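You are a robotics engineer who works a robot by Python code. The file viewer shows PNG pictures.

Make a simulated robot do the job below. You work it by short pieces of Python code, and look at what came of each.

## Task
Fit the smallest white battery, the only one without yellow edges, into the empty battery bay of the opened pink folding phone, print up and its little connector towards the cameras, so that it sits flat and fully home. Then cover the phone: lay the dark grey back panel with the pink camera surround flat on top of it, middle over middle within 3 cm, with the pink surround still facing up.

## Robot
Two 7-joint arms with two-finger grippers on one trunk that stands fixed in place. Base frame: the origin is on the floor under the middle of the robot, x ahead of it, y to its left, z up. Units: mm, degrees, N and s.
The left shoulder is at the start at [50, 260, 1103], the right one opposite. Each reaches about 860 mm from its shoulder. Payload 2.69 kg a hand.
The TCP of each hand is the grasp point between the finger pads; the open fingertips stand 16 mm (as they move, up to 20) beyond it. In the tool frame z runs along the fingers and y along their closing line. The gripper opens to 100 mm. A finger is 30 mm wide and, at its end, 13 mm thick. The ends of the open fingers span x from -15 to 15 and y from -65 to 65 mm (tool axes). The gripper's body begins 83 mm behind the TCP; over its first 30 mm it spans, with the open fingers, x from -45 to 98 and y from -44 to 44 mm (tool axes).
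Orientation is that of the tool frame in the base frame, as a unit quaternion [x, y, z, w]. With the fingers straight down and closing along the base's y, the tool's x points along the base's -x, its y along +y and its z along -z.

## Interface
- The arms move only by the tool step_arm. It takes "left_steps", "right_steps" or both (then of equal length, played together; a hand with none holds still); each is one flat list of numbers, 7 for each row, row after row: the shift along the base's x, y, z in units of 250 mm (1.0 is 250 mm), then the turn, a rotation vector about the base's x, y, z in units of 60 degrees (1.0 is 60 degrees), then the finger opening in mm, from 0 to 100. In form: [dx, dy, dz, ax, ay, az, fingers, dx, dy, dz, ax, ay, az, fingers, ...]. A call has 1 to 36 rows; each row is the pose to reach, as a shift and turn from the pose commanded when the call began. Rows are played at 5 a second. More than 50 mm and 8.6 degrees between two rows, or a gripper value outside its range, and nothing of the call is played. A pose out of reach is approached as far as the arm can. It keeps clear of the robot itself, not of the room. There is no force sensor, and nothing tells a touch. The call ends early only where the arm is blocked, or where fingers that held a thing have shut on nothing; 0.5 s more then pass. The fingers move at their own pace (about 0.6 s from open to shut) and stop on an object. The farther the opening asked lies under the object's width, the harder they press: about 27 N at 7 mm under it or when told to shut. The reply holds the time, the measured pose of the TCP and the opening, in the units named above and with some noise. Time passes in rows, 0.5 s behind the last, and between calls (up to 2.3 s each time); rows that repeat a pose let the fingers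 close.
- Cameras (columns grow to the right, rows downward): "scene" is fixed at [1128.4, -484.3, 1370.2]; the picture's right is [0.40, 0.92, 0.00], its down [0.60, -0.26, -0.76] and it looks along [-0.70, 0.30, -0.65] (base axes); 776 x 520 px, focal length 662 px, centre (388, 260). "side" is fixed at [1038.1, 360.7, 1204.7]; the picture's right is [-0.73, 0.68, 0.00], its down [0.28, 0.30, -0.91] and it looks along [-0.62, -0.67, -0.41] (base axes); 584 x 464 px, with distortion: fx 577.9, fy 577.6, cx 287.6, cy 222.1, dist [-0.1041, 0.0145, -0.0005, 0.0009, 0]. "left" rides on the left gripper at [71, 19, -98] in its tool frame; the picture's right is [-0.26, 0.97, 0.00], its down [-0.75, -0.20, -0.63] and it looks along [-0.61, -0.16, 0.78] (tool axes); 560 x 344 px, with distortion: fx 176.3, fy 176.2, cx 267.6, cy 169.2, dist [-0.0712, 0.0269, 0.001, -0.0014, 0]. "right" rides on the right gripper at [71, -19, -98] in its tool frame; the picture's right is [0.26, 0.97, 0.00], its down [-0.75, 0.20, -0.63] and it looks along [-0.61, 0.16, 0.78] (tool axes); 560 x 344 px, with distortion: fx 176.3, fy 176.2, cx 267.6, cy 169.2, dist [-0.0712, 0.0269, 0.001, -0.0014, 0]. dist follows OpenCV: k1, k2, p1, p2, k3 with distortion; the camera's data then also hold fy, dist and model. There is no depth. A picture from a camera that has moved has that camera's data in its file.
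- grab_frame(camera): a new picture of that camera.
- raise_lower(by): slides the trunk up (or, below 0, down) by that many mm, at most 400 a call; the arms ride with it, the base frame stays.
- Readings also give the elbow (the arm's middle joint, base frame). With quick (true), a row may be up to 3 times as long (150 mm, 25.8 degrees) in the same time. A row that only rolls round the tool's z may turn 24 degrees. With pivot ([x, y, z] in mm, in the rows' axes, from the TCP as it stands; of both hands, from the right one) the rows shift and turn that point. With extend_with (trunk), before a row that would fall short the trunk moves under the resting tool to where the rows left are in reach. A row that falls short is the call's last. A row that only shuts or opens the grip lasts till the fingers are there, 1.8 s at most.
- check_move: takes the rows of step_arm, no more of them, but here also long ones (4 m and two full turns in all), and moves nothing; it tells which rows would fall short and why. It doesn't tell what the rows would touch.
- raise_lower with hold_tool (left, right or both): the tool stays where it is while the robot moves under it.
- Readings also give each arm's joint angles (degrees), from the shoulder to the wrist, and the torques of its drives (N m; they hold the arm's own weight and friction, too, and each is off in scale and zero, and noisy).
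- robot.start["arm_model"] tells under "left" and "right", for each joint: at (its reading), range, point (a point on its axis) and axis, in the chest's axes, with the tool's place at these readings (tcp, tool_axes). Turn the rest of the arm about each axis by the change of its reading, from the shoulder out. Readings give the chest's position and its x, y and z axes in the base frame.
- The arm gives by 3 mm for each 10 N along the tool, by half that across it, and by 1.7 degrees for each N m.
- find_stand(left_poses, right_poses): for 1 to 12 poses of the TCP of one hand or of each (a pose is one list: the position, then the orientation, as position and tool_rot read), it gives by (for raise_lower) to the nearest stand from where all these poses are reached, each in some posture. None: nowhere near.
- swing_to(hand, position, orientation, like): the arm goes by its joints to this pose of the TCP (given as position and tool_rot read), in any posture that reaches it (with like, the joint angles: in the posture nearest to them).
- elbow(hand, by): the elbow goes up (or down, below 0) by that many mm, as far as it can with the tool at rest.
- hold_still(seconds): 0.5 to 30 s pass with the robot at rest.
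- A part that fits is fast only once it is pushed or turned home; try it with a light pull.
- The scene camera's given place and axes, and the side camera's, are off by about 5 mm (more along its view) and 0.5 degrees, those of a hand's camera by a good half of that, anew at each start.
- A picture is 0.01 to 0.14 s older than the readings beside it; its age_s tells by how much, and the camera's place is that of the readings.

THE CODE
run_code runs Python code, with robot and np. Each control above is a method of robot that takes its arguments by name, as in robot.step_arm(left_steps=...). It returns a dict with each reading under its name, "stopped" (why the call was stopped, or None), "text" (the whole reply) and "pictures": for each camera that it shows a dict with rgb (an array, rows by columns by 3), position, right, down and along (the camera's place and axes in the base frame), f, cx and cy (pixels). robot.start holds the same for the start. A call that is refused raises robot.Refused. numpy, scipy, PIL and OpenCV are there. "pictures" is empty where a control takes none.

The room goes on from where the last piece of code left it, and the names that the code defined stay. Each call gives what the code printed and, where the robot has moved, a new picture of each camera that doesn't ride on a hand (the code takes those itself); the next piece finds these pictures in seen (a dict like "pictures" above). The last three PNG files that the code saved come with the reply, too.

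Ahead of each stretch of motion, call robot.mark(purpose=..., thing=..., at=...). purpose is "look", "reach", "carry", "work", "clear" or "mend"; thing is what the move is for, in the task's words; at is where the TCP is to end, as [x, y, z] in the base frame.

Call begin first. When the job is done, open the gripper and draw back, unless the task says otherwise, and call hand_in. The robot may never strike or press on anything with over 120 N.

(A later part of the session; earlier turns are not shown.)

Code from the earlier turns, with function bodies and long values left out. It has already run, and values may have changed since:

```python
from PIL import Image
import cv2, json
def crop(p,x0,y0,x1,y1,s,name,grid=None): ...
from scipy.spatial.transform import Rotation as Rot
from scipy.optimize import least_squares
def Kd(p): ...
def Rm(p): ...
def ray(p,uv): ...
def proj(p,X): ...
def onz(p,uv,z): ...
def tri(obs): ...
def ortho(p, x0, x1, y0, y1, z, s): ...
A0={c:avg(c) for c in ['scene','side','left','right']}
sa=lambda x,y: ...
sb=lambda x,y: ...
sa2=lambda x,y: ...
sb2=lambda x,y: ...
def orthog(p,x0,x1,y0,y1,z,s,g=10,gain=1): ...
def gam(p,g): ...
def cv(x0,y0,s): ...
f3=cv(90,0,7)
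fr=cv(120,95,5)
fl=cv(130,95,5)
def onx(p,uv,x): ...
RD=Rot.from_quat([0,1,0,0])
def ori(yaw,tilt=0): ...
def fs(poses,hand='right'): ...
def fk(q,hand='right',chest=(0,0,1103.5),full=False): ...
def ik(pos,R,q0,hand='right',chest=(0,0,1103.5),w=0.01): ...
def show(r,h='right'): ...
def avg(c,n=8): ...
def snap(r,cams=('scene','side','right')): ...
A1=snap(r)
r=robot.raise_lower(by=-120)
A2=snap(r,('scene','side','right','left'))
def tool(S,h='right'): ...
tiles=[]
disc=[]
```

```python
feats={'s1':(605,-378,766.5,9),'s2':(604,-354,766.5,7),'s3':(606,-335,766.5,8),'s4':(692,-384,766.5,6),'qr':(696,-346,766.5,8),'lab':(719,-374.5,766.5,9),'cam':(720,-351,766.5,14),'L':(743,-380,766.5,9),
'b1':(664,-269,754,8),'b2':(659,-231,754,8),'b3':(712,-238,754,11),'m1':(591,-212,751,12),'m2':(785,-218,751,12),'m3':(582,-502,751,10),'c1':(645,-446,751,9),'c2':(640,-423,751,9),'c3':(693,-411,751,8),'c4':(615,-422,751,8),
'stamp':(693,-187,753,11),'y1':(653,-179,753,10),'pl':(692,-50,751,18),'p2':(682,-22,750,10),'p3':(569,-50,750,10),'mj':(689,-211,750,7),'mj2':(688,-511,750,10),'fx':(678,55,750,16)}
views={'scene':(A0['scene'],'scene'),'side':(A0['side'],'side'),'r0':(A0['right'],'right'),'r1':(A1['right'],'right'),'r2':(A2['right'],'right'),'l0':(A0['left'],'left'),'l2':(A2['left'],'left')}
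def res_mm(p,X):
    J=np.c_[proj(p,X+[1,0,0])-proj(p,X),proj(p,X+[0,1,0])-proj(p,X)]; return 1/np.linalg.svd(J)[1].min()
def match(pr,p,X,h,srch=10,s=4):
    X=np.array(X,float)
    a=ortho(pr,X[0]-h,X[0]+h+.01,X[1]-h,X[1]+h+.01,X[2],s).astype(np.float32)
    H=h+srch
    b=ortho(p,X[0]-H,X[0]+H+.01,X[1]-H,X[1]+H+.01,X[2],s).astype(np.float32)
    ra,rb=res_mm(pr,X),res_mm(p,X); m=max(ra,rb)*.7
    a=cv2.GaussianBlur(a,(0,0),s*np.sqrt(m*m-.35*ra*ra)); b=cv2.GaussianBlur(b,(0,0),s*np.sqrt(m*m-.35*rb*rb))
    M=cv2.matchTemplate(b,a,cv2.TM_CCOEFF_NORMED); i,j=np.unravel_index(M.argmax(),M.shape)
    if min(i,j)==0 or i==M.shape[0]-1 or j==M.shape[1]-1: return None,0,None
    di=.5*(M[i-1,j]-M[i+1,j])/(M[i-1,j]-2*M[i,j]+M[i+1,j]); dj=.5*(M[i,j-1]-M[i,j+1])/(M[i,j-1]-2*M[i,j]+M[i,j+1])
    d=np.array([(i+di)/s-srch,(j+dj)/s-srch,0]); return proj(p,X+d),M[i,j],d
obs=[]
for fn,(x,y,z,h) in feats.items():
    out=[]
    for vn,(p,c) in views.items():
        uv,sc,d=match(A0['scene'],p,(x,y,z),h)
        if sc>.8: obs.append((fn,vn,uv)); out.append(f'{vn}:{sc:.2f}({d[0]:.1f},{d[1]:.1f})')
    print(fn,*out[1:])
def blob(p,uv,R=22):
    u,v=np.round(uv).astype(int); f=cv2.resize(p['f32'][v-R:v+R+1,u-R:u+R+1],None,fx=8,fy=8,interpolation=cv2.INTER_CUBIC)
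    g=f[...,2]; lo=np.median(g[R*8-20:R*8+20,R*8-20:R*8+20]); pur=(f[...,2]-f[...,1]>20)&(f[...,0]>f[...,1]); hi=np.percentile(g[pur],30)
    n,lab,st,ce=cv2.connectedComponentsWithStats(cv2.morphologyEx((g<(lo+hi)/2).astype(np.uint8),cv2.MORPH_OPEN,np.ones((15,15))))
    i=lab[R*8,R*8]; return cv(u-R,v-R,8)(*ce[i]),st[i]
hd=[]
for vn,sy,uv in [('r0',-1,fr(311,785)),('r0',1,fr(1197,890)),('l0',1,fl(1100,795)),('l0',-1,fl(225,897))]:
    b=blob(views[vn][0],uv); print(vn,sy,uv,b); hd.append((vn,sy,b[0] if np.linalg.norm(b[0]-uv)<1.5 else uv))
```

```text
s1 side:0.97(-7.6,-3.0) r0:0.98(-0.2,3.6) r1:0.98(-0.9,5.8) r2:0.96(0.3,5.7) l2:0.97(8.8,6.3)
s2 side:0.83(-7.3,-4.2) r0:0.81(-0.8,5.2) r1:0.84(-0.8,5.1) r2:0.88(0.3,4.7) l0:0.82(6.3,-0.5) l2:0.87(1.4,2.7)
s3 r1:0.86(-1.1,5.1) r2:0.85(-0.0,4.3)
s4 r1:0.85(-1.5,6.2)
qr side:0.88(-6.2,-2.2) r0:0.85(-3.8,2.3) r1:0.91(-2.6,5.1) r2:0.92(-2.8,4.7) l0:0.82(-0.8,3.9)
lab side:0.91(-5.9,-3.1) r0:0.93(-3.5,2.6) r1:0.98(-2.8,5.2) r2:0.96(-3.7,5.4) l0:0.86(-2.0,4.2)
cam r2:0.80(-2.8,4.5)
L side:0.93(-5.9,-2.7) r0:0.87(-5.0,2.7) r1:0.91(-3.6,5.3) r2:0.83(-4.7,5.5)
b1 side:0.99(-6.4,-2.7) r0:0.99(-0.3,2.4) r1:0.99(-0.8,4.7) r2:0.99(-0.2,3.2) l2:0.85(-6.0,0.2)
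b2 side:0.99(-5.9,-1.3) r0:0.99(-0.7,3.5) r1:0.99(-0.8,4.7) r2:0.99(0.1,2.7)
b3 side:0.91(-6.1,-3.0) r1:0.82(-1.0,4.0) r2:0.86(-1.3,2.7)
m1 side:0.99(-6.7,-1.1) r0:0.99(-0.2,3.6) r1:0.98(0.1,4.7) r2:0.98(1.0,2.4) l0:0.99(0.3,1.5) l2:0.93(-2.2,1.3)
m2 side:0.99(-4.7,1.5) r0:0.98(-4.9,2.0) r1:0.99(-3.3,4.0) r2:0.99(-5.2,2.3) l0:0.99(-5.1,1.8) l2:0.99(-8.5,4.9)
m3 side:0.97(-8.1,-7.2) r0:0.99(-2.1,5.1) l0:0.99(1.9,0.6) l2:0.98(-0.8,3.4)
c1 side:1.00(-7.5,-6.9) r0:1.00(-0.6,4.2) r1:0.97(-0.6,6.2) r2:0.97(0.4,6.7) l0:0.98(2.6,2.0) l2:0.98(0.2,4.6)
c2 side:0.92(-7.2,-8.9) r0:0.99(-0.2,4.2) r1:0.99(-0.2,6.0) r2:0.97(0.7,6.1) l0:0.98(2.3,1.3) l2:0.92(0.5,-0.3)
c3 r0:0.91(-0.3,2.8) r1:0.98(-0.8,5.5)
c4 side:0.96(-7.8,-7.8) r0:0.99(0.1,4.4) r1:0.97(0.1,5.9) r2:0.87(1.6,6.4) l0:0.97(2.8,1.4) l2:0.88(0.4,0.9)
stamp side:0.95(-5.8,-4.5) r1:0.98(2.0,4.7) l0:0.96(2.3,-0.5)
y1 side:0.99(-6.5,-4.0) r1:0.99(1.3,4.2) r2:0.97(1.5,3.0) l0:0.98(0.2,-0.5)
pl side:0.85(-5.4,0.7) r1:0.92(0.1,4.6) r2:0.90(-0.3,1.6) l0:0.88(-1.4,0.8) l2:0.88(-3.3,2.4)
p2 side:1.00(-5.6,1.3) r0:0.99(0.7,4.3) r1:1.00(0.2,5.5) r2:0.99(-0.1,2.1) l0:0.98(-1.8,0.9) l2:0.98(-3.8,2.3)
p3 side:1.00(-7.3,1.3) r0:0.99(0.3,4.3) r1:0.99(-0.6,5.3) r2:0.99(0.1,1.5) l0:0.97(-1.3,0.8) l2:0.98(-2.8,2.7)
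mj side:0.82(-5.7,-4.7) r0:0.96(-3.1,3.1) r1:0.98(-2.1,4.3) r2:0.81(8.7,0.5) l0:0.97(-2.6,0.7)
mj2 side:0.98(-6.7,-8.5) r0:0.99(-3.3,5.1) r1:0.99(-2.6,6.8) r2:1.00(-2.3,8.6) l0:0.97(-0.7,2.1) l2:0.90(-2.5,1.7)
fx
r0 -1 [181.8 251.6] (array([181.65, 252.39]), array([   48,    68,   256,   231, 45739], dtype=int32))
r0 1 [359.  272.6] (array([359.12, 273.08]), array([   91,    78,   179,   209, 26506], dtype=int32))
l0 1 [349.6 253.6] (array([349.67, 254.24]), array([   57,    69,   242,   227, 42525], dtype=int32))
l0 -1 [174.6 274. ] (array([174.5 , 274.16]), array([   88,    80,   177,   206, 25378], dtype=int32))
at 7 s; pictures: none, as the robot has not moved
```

```python
SN={'A0':A0,'A1':A1,'A2':A2}
discs=[d for i,d in enumerate(disc) if i not in (4,)]+[('A0','right','scene',-1,f3(243,73))]
cams=['scene','side','right','left']
def corr(p,c6,n6=None):
    R=Rm(p); q=dict(p); q['position']=p['position']+R@c6[:3]; R2=R@Rot.from_rotvec(np.radians(c6[3:])).as_matrix()
    if n6 is not None:
        q['position']=q['position']+n6[:3]; R2=Rot.from_rotvec(np.radians(n6[3:])).as_matrix()@R2
    q['right'],q['down'],q['along']=R2.T; return q
def BA(obs,verbose=True):
    fn=[f for f in feats if sum(o[0]==f for o in obs)>=2]; hv=[v for v in views if views[v][1] in('right','left')]
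    x0=np.r_[np.zeros(24),np.zeros(6*len(hv)),[13,30,-75],np.array([feats[f][:3] for f in fn]).ravel()]
    def un(x):
        C=dict(zip(cams,x[:24].reshape(4,6))); k=24+6*len(hv); N=dict(zip(hv,x[24:k].reshape(-1,6))); g=x[k:k+3]; X=dict(zip(fn,x[k+3:].reshape(-1,3)))
        V={v:corr(views[v][0],C[views[v][1]],N.get(v)) for v in views}; return C,N,g,X,V
    ov={v:[o for o in obs if o[1]==v and o[0] in fn] for v in views}
    def rob(e,s): 
        e=e/s; return (e/(1+(e**2).sum(-1,keepdims=True)/4)**.4).ravel()
    def f(x):
        C,N,g,X,V=un(x); r=[]
        for v in views:
            if ov[v]: r.append(rob(proj(V[v],np.array([X[o[0]] for o in ov[v]]))-np.array([o[2] for o in ov[v]]),.25))
        for sn,h,c,sy,uv in discs:
            t,R=tool(SN[sn],h); r.append(rob(proj(V[c],t+R.apply([-g[0],sy*g[1],g[2]]))-uv,.45))
        for vn,sy,uv in hd:
            h=views[vn][1]; t,R=tool(A0,h); r.append((proj(corr(views[vn][0],C[h]),t+R.apply([g[0],sy*g[1],g[2]]))-uv)/.6)
        for c in cams: r.append(C[c]/(np.array([4,4,6,.5,.5,.5])*(1 if c in('scene','side') else .55)))
        for v in hv: r.append(N[v]/np.array([.3,.3,.3,.06,.06,.06]))
        return np.concatenate(r)
    s=least_squares(f,x0); C,N,g,X,V=un(s.x); sd=np.sqrt(np.diag(np.linalg.pinv(s.jac.T@s.jac)))
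    if verbose:
        print('cost',s.cost,len(s.fun),'g',g)
        for i,c in enumerate(cams): print(c,C[c],sd[6*i:6*i+6])
        for v in hv: print(v,N[v])
        for i,k in enumerate(fn): print(k,X[k],sd[-3*len(fn):][3*i:3*i+3],' '.join(f"{o[1]}:{np.linalg.norm(proj(V[o[1]],X[k])-o[2]):.1f}" for o in obs if o[0]==k))
        for sn,h,c,sy,uv in discs:
            t,R=tool(SN[sn],h); print(sn,h,c,proj(V[c],t+R.apply([-g[0],sy*g[1],g[2]]))-uv)
    return C,N,g,X,V
C,N,G,XF,V=BA(obs)
Image.fromarray(np.hstack([orthog(V[c],585,705,-395,-320,XF['s1'][2],7,gain=1.7) for c in ['scene','side','r2']])).save('a.png')
Image.fromarray(np.hstack([orthog(V[c],645,745,-280,-210,XF['b1'][2],7) for c in ['scene','side','r2']])).save('b.png')
```

```text
cost 84.2386367085098 352 g [ 10.94  32.65 -73.26]
scene [ 0.22 -0.78 -0.86 -0.08  0.06 -0.16] [1.38 1.8  1.26 0.12 0.1  0.07]
side [-0.3   2.02  1.5  -0.25 -0.16 -0.05] [1.42 1.92 1.17 0.11 0.1  0.1 ]
right [-1.23 -0.54 -3.14 -0.05 -0.17 -0.43] [0.24 1.08 1.37 0.1  0.07 0.09]
left [ 2.14 -1.43 -1.67 -0.11  0.01  0.07] [0.26 1.1  1.4  0.11 0.08 0.1 ]
r0 [-0.08  0.07  0.03  0.01  0.01  0.05]
r1 [ 0.38  0.05 -0.32 -0.03 -0.05  0.03]
r2 [-0.31 -0.14  0.24 -0.    0.04 -0.07]
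l0 [-0.24  0.06  0.1  -0.01  0.04 -0.05]
l2 [ 0.23 -0.05 -0.01  0.01 -0.05  0.05]
s1 [ 604.66 -376.5   764.17] [0.59 0.44 1.77] scene:0.2 side:0.5 r0:0.5 r1:0.1 r2:0.1 l2:6.0
s2 [ 603.59 -352.7   764.26] [0.58 0.42 1.76] scene:0.1 side:0.1 r0:0.6 r1:0.2 r2:0.0 l0:2.2 l2:1.5
s3 [ 605.25 -333.55  764.  ] [0.58 0.42 1.78] scene:0.1 r1:0.1 r2:0.1
s4 [ 692.09 -382.4   764.57] [0.68 0.5  1.8 ] scene:0.1 r1:0.4
qr [ 695.33 -344.28  763.61] [0.6  0.44 1.73] scene:0.1 side:0.1 r0:0.3 r1:0.1 r2:0.1 l0:0.4
lab [ 718.54 -373.01  763.68] [0.61 0.46 1.73] scene:0.1 side:0.0 r0:0.2 r1:0.1 r2:0.0 l0:0.3
cam [ 719.75 -349.48  764.25] [0.63 0.47 1.74] scene:0.0 r2:0.1
L [ 742.43 -378.46  763.56] [0.63 0.47 1.73] scene:0.1 side:0.1 r0:0.2 r1:0.1 r2:0.0
b1 [ 663.8  -267.24  752.09] [0.58 0.42 1.73] scene:0.1 side:0.1 r0:0.3 r1:0.1 r2:0.1 l2:2.1
b2 [ 658.65 -228.87  751.78] [0.59 0.43 1.74] scene:0.2 side:0.2 r0:0.1 r1:0.1 r2:0.4
b3 [ 711.73 -236.19  752.3 ] [0.59 0.44 1.72] scene:0.1 side:0.1 r1:0.1 r2:0.1
m1 [ 590.38 -210.01  748.63] [0.58 0.41 1.74] scene:0.2 side:0.2 r0:0.1 r1:0.1 r2:0.2 l0:0.2 l2:0.4
m2 [ 783.95 -214.97  747.25] [0.62 0.48 1.72] scene:0.0 side:0.0 r0:0.2 r1:0.3 r2:0.1 l0:0.8 l2:0.4
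m3 [ 582.15 -501.2   748.92] [0.72 0.54 1.81] scene:0.0 side:0.1 r0:0.2 l0:0.3 l2:0.1
c1 [ 645.74 -444.83  749.67] [0.65 0.49 1.76] scene:0.1 side:0.2 r0:0.1 r1:0.1 r2:0.1 l0:0.5 l2:1.0
c2 [ 640.86 -421.85  750.05] [0.63 0.47 1.76] scene:0.1 side:0.6 r0:0.0 r1:0.1 r2:0.1 l0:0.3 l2:0.4
c3 [ 693.83 -409.91  750.02] [0.68 0.49 1.78] scene:0.0 r0:0.3 r1:0.1
c4 [ 615.95 -420.77  750.09] [0.63 0.48 1.77] scene:0.2 side:0.1 r0:0.0 r1:0.2 r2:0.6 l0:0.4 l2:0.1
stamp [ 694.1  -185.54  753.06] [0.61 0.44 1.73] scene:0.1 side:0.1 r1:0.2 l0:0.0
y1 [ 653.41 -177.53  752.43] [0.59 0.41 1.73] scene:0.1 side:0.1 r1:0.2 r2:0.2 l0:0.4
pl [691.22 -46.98 748.99] [0.62 0.43 1.73] scene:0.1 side:0.1 r1:0.1 r2:0.1 l0:0.1 l2:0.7
p2 [680.97 -18.67 747.96] [0.63 0.43 1.73] scene:0.1 side:0.1 r0:0.1 r1:0.2 r2:0.1 l0:0.2 l2:0.6
p3 [567.   -46.79 747.42] [0.63 0.43 1.76] scene:0.2 side:0.1 r0:0.2 r1:0.2 r2:0.4 l0:0.3 l2:0.9
mj [ 687.79 -208.47  746.97] [0.63 0.49 1.77] scene:0.1 side:2.5 r0:0.2 r1:0.0 r2:7.1 l0:0.7
mj2 [ 688.03 -510.38  748.02] [0.71 0.56 1.77] scene:0.4 side:0.6 r0:0.3 r1:0.2 r2:0.0 l0:0.3 l2:0.7
A0 left scene [0.01 0.16]
A0 left side [-0.3   0.43]
A1 right scene [ 0.08 -0.29]
A1 right side [-0.08 -0.64]
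A2 right side [0.35 1.33]
A2 left scene [ 0.02 -0.09]
A2 left side [ 0.08 -0.02]
A0 right scene [-0.13 -0.02]
at 7 s; pictures: a.png, b.png
```

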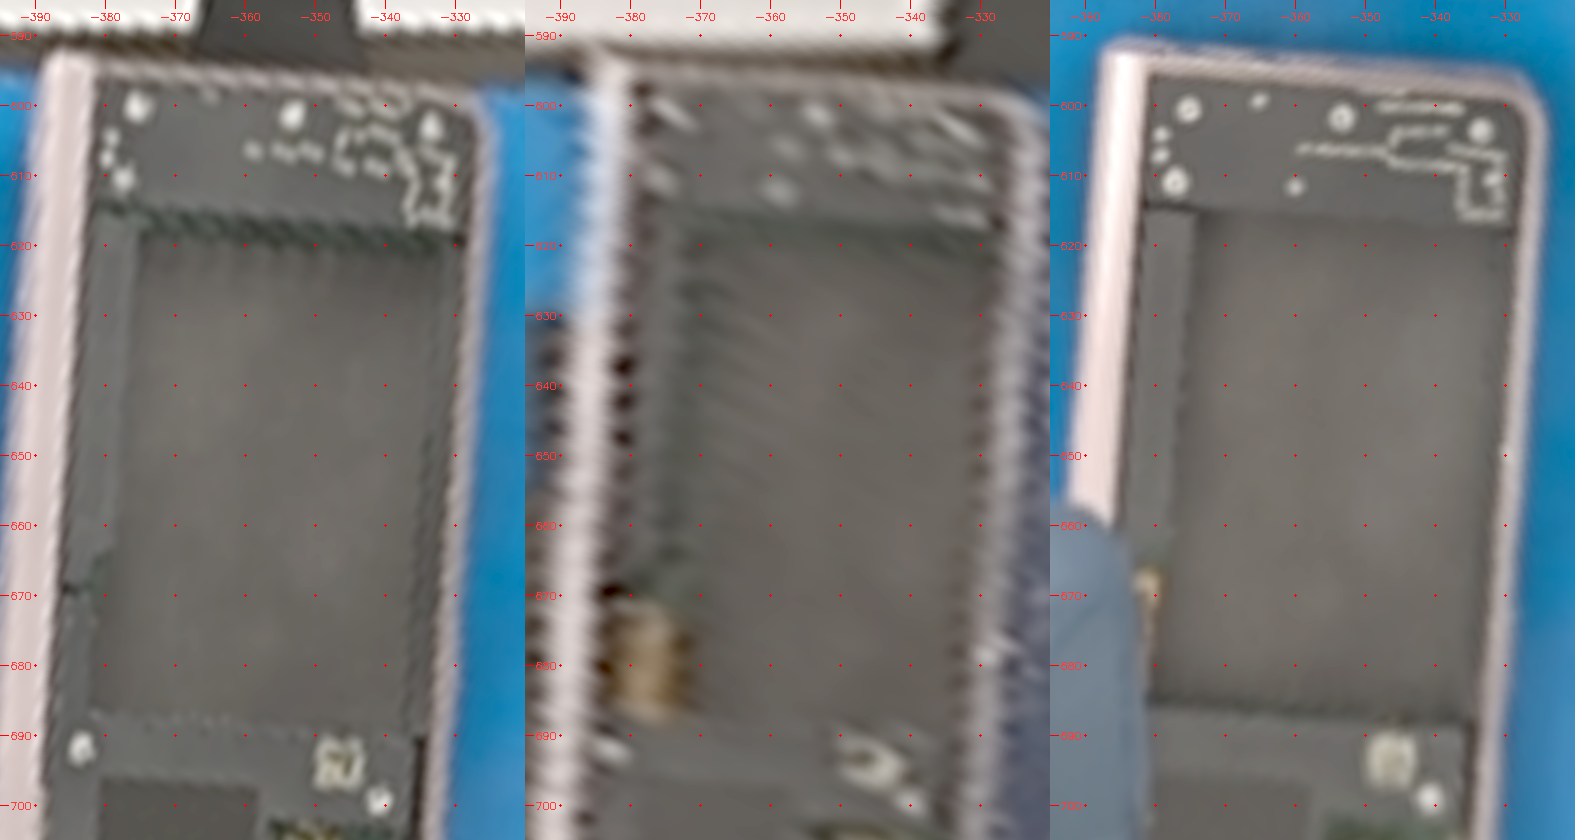

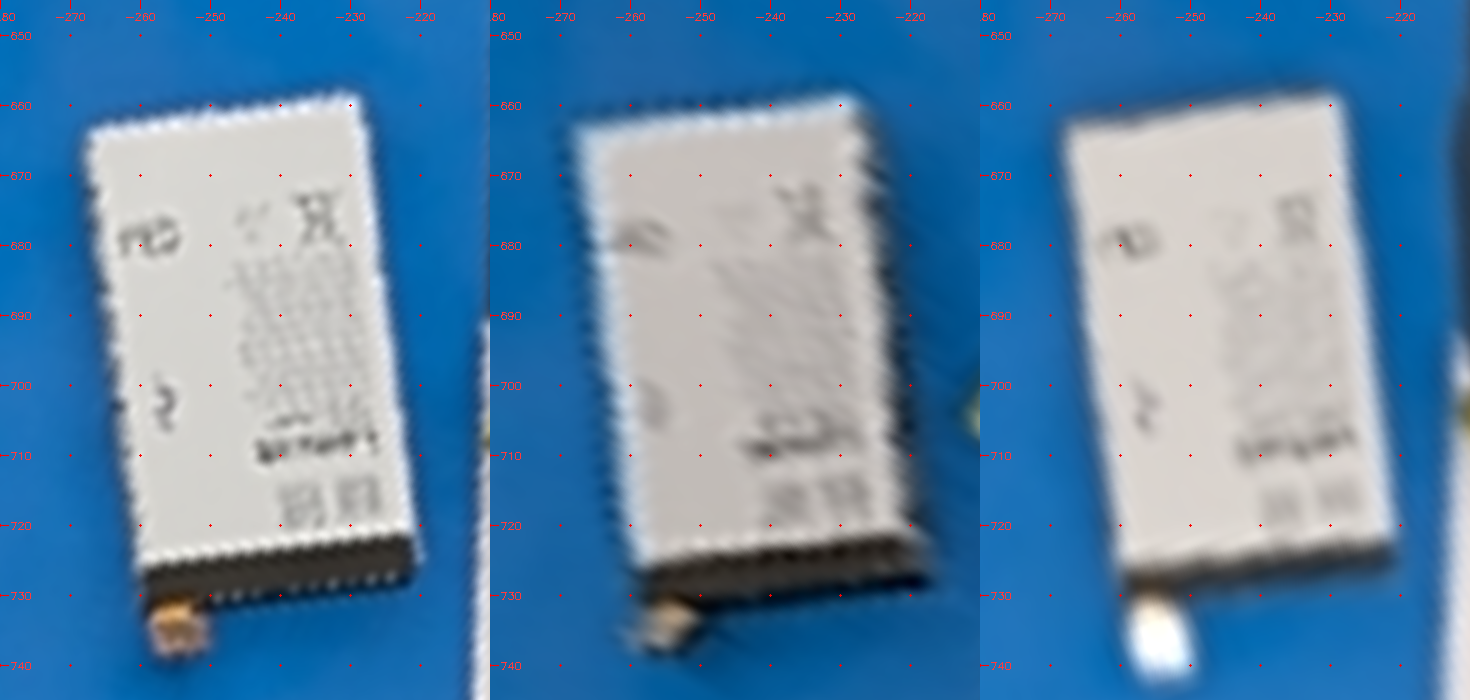

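```python
from scipy.interpolate import PchipInterpolator
CMD={'right':[np.array([635,-315,845.]),ori(3),100.],'left':[np.array([513.6,-8.3,908.5]),ori(0),100.]}
def rows_for(h,keys):
    # keys: list of (row index, pos, Rot, width); smooth interpolation from the commanded pose
    p0,R0,w0=CMD[h]; T=[0]+[k[0] for k in keys]
    Y=np.array([np.r_[0,0,0,0,0,0,w0]]+[np.r_[(np.array(k[1],float)-p0)/250,np.degrees((k[2]*R0.inv()).as_rotvec())/60,k[3]] for k in keys])
    f=PchipInterpolator([-1]+T+[T[-1]+1],np.vstack([Y[0],Y,Y[-1]]))
    out=f(np.arange(1,T[-1]+1)); out[:,6]=np.clip(out[:,6],0,100); return [float(x) for x in out.ravel()]
LOG=[]
def go(right=None,left=None,check=False):
    kw={}
    if right: kw['right_steps']=rows_for('right',right)
    if left: kw['left_steps']=rows_for('left',left)
    t=robot.check_move(**kw)['text']
    if check or 'every row is in reach' not in t: print('CHECK:',t); return None
    r=robot.step_arm(**kw)
    for h,k in (('right',right),('left',left)):
        if k: CMD[h]=[np.array(k[-1][1],float),k[-1][2],k[-1][3]]; show(r,h); print(' cmd',CMD[h][0],'err',np.array(r[h+'_position'])-CMD[h][0])
    LOG.append({k:v for k,v in r.items() if k!='pictures'})
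    return r
def cc(S,c): return corr(S[c],C[c])
robot.mark(purpose='reach',thing='smallest white battery',at=[689,-245,770])
r=go(right=[(6,(684,-251,808),ori(6.5),56),(10,(689,-245.2,778),ori(6.8),52)])
if r:
    A3=snap(r)
    crop(gam(A3['right'],1.3),160,60,380,240,6,'a.png')
    crop(gam(A3['scene'],1.3),370,320,490,430,8,'b.png')
    crop(gam(A3['side'],1.3),120,250,230,350,8,'c.png')
```

```text
stopped None t 9.7
 pos [689.1, -244.7, 778.1] rot [ 0.11 -0.11  6.77] w 53.1
 q [89.3, 13.4, -88.1, 29.9, 88.3, -90.2, 9.6] tau [21.44, 2.04, 3.82, 1.57, -0.16, 0.17, -0.02] chest [-0.1, 0.2, 983.6]
 cmd [ 689.  -245.2  778. ] err [0.1 0.5 0.1]
at 10 s; pictures: scene, side, a.png, b.png, c.png
```

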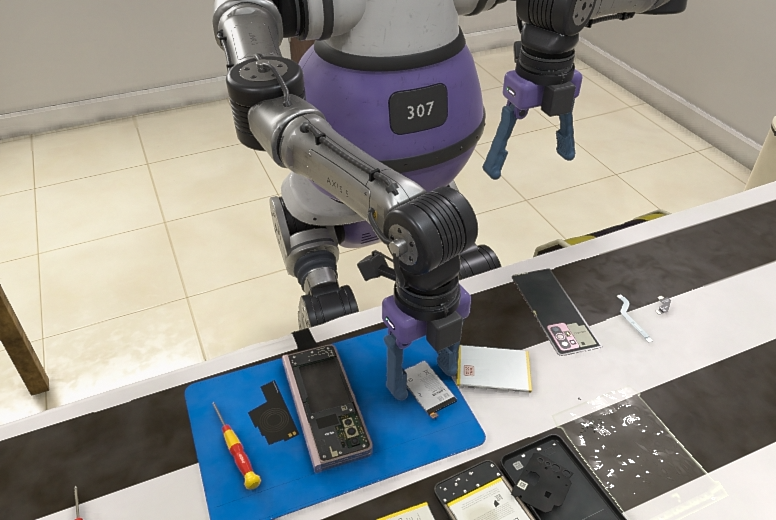

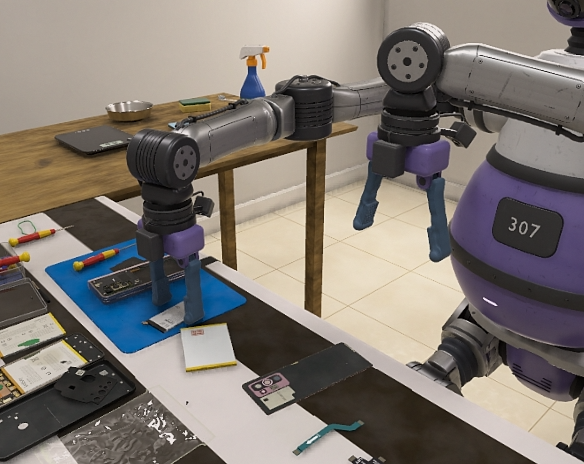

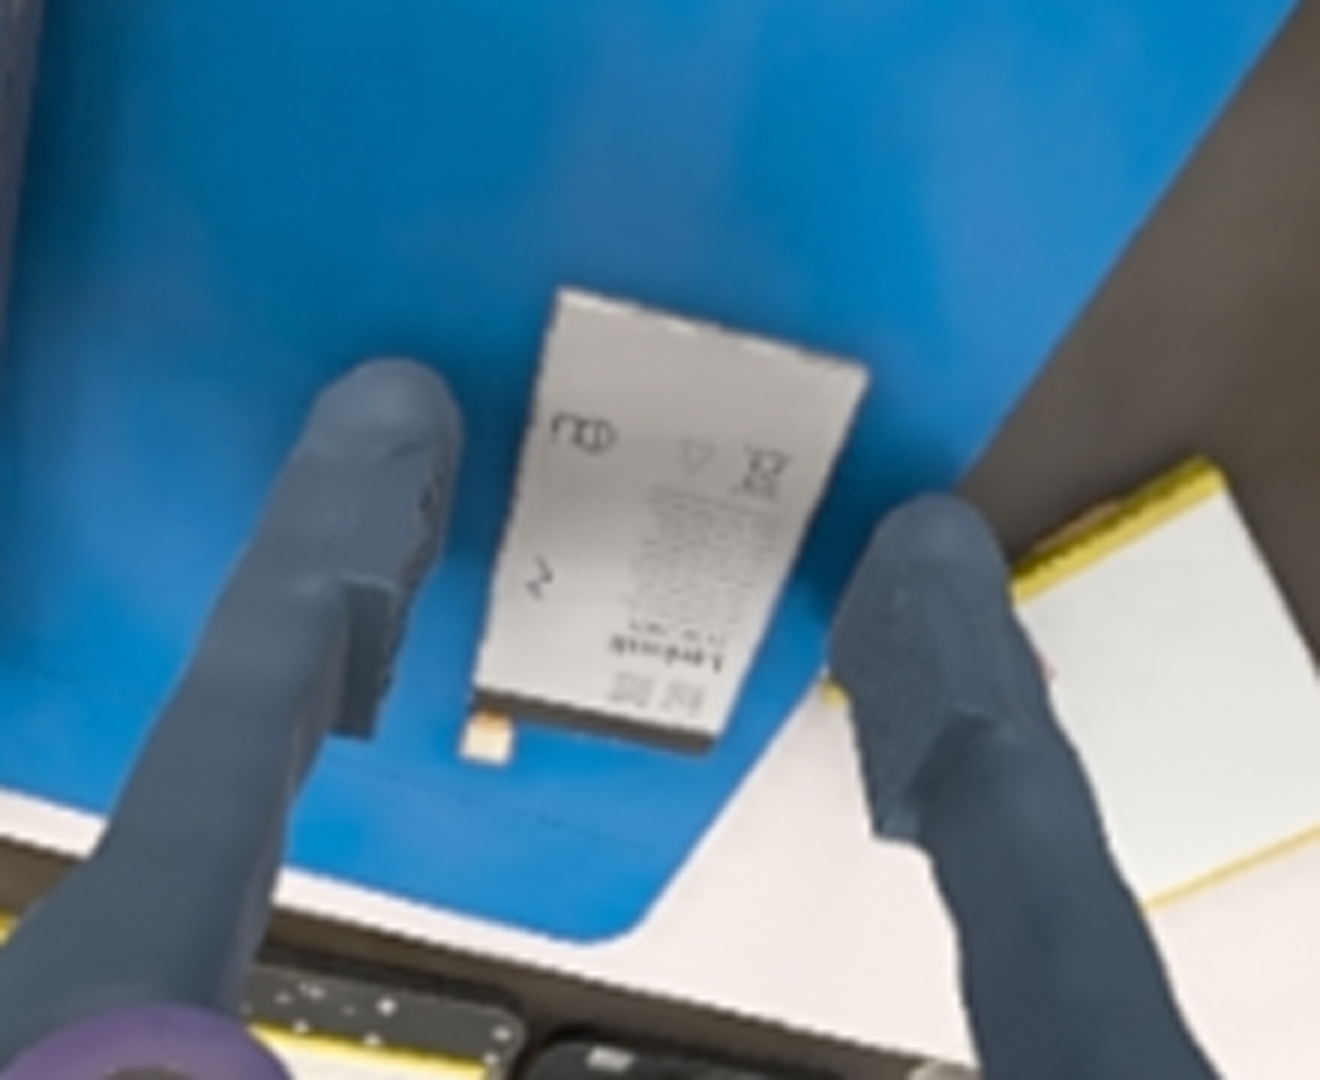

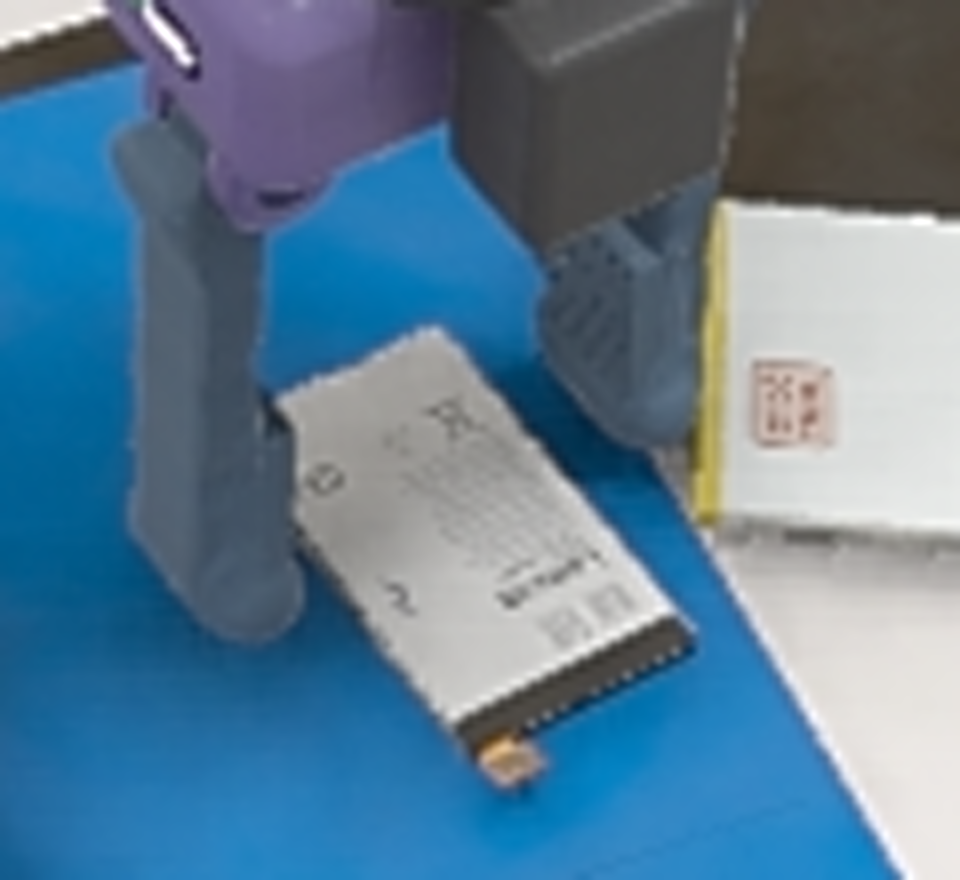

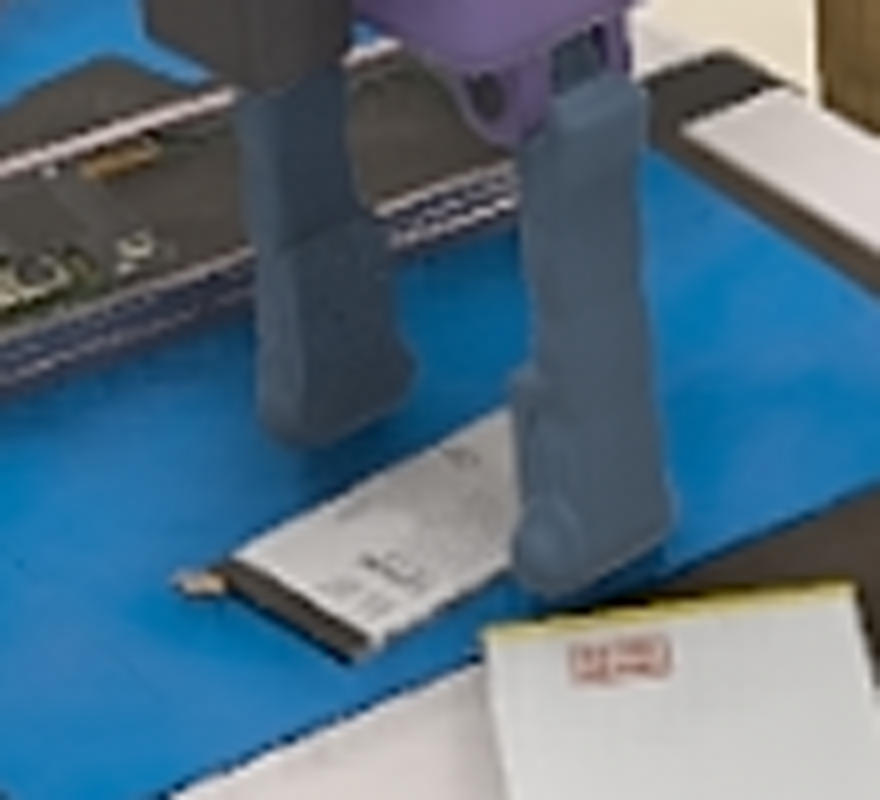

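```python
def raydist(p,uv,a,b):
    v=ray(p,uv); o=p['position']; P=np.eye(3)-np.outer(v,v); A=P@(a-o); B=P@(b-a); t=np.clip(-A@B/(B@B),0,1); return np.linalg.norm(A+t*B)
g1=cv(160,60,6); g2=cv(370,320,8); g3=cv(120,250,8)
sil=[('right',-1,g1,[(390,358),(440,377),(462,420),(345,376),(315,405),(455,490)]),('right',1,g1,[(935,492),(980,513),(1003,550),(890,510),(850,585),(831,645)]),
('scene',-1,g2,[(250,643),(290,625),(304,590),(205,625),(160,575),(130,520)]),('scene',1,g2,[(640,449),(680,438),(600,428),(560,380),(535,325)]),
('side',-1,g3,[(305,448),(270,435),(257,405),(360,424),(405,397),(416,368)]),('side',1,g3,[(555,600),(522,585),(510,555),(610,575),(665,542),(677,515)])]
t,R=tool(A3)
def ff(x,cs):
    out=[]
    for c,sy,g,pts in sil:
        if c not in cs: continue
        a=t+R.apply([x[0]-x[4],x[1]+sy*x[3],x[2]]); b=t+R.apply([x[0]+x[4],x[1]+sy*x[3],x[2]])
        out+=[raydist(cc(A3,c),g(*q),a,b)-x[5] for q in pts]
    return out
for cs in [('scene','side','right'),('scene','side')]:
    s=least_squares(ff,[0,0,12.5,33.8,7.7,7.3],args=(cs,)); print(cs,'x,y,z,half gap,half len,r',s.x,'rms',np.std(s.fun))
Image.fromarray(np.hstack([orthog(p,645,745,-280,-210,752.1,7) for p in [V['scene'],cc(A3,'right')]])).save('b.png')
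for k in ['b1','b2','b3','m1','m2','y1']:
    print(k,XF[k],match(V['scene'],cc(A3,'right'),XF[k],feats[k][3],4)[1:])
```

```text
('scene', 'side', 'right') x,y,z,half gap,half len,r [ 2.54 -0.95 16.2  35.06  7.39  8.53] rms 0.41108997893591864
('scene', 'side') x,y,z,half gap,half len,r [ 2.57 -0.67 16.06 34.96  7.45  8.6 ] rms 0.34075619837690135
b1 [ 663.8  -267.24  752.09] (np.float32(0.995209), array([-0.19, -0.51,  0.  ]))
b2 [ 658.65 -228.87  751.78] (np.float32(0.9674869), array([ 1.06, -1.06,  0.  ]))
b3 [ 711.73 -236.19  752.3 ] (np.float32(0.8271718), array([ 1.11, -0.75,  0.  ]))
m1 [ 590.38 -210.01  748.63] (np.float32(0.980459), array([ 1.02, -0.32,  0.  ]))
m2 [ 783.95 -214.97  747.25] (np.float32(0.9948748), array([ 2.96, -0.28,  0.  ]))
y1 [ 653.41 -177.53  752.43] (np.float32(0.98855263), array([0.75, 0.04, 0.  ]))
at 10 s; pictures: b.png
```

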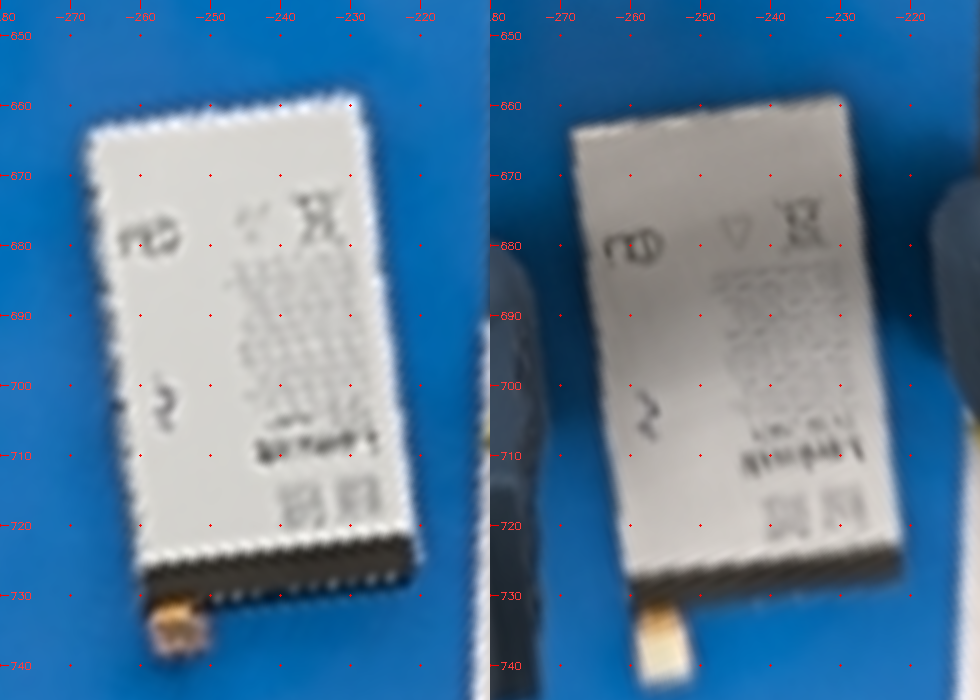

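```python
r=go(right=[(2,(689.5,-245.6,777),ori(6.8),45),(5,(690,-245.7,771),ori(6.8),45)])
if r:
    A4=snap(r)
    crop(gam(A4['right'],1.3),160,60,380,240,6,'a.png')
    crop(gam(A4['scene'],1.3),370,320,490,430,8,'b.png')
    crop(gam(A4['side'],1.3),120,250,230,350,8,'c.png')
```

```text
stopped None t 11.4
 pos [689.3, -246.5, 772.9] rot [ 0.11 -0.11  6.77] w 45.2
 q [88.8, 13.0, -88.0, 28.9, 88.1, -89.7, 9.1] tau [20.36, 0.97, 3.38, 1.05, -0.19, 0.21, -0.12] chest [-0.2, 0.2, 983.6]
 cmd [ 690.  -245.7  771. ] err [-0.7 -0.8  1.9]
at 11 s; pictures: scene, side, a.png, b.png, c.png
```

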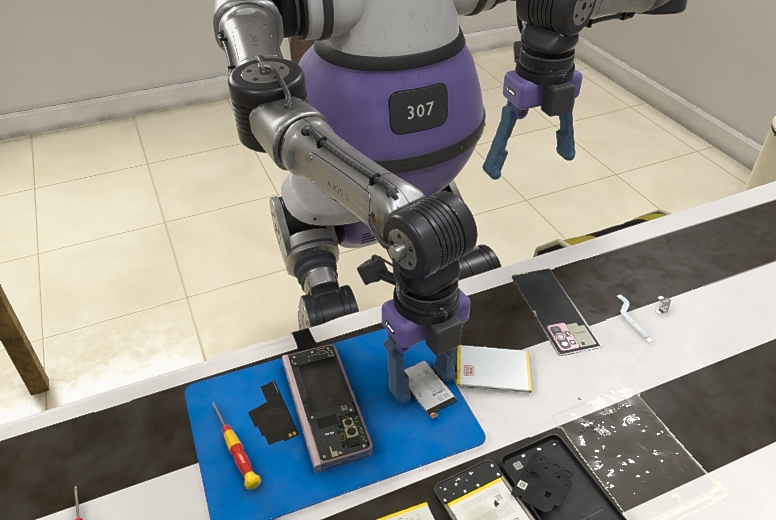

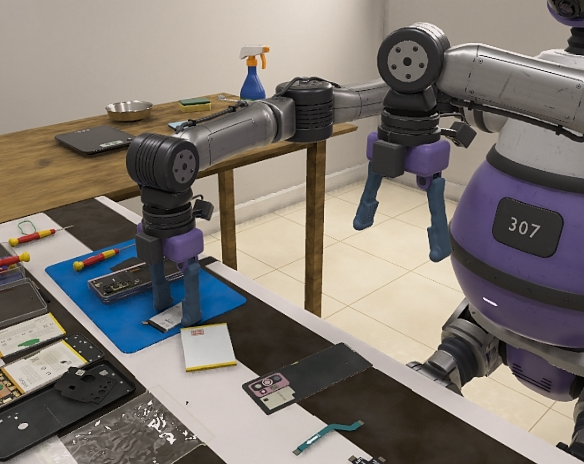

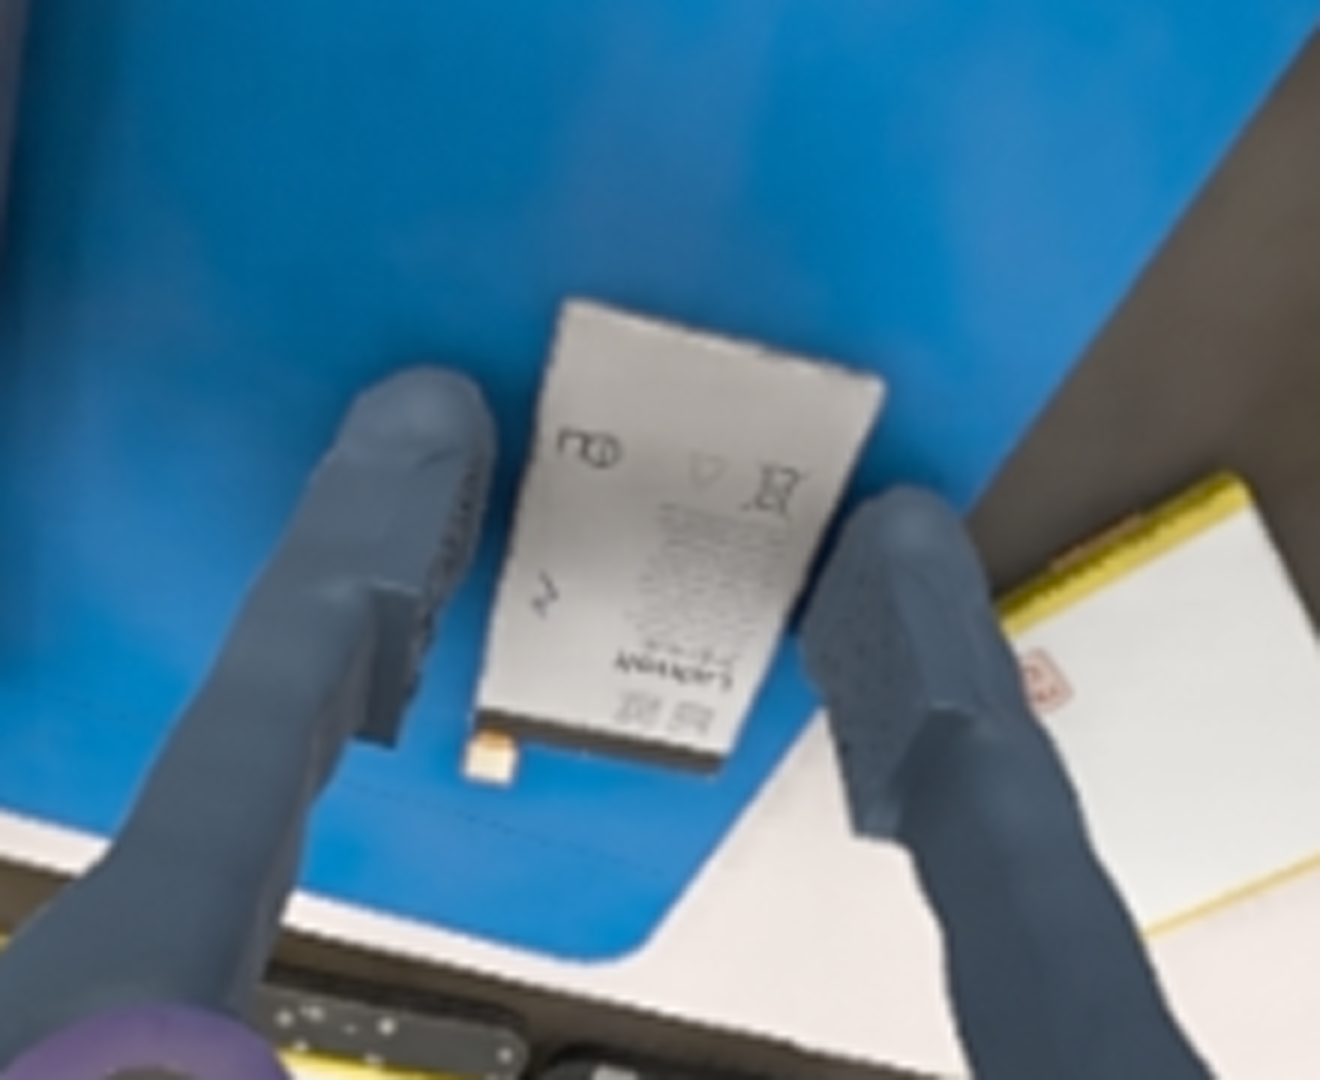

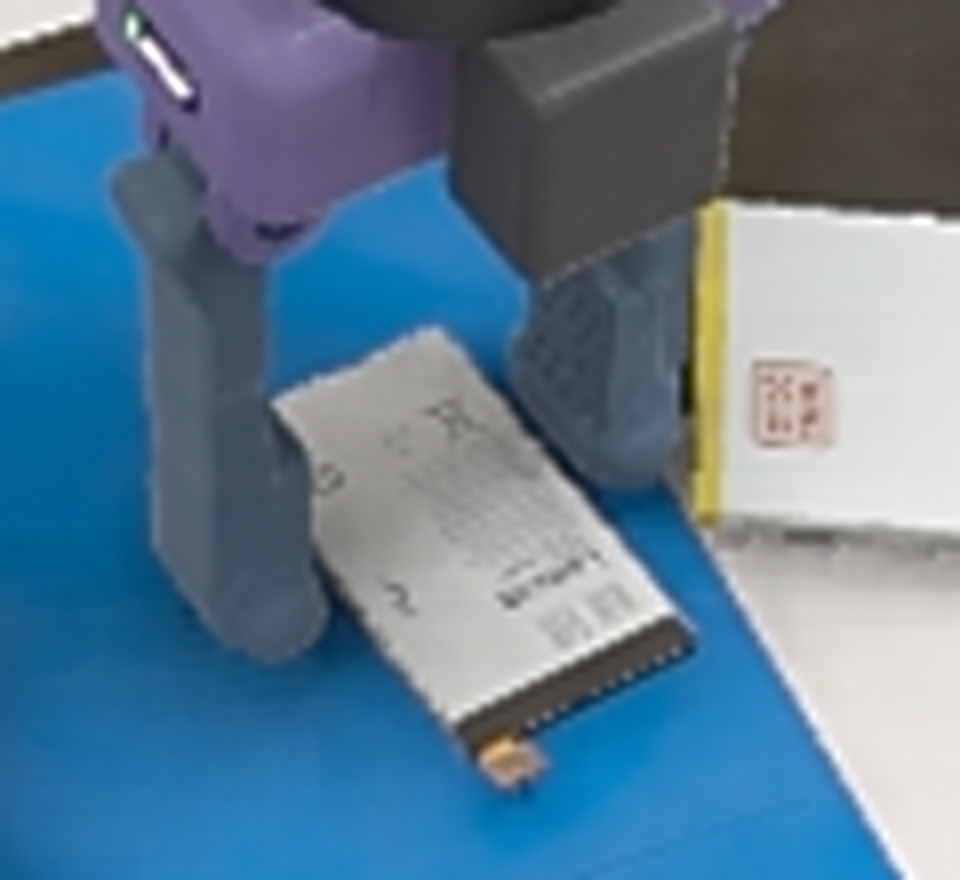

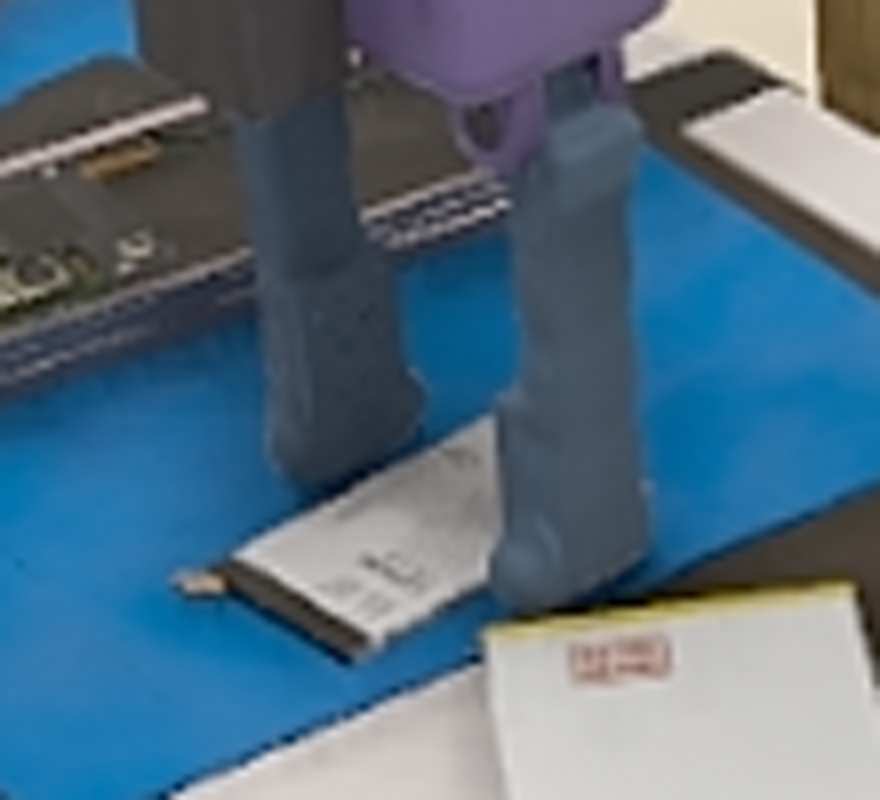

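```python
r=go(right=[(2,(690,-245.5,771.5),ori(6.8),32),(3,(690,-245.5,771.5),ori(6.8),32)])
def views3(S,a=(160,60,380,240,6),b=(370,320,490,430,8),c=(120,250,230,350,8),g=1.3):
    crop(gam(S['right'],g),*a,'a.png'); crop(gam(S['scene'],g),*b,'b.png'); crop(gam(S['side'],g),*c,'c.png')
if r:
    A5=snap(r); views3(A5)
```

```text
stopped None t 12.6
 pos [690.6, -245.2, 774.6] rot [ 0.11 -0.23  7.  ] w 30.1
 q [89.0, 13.0, -87.9, 29.0, 88.0, -89.8, 9.1] tau [17.09, 2.13, 2.16, 1.02, -0.31, -0.3, 0.01] chest [-0.4, 0.3, 983.6]
 cmd [ 690.  -245.5  771.5] err [0.6 0.3 3.1]
at 13 s; pictures: scene, side, a.png, b.png, c.png
```

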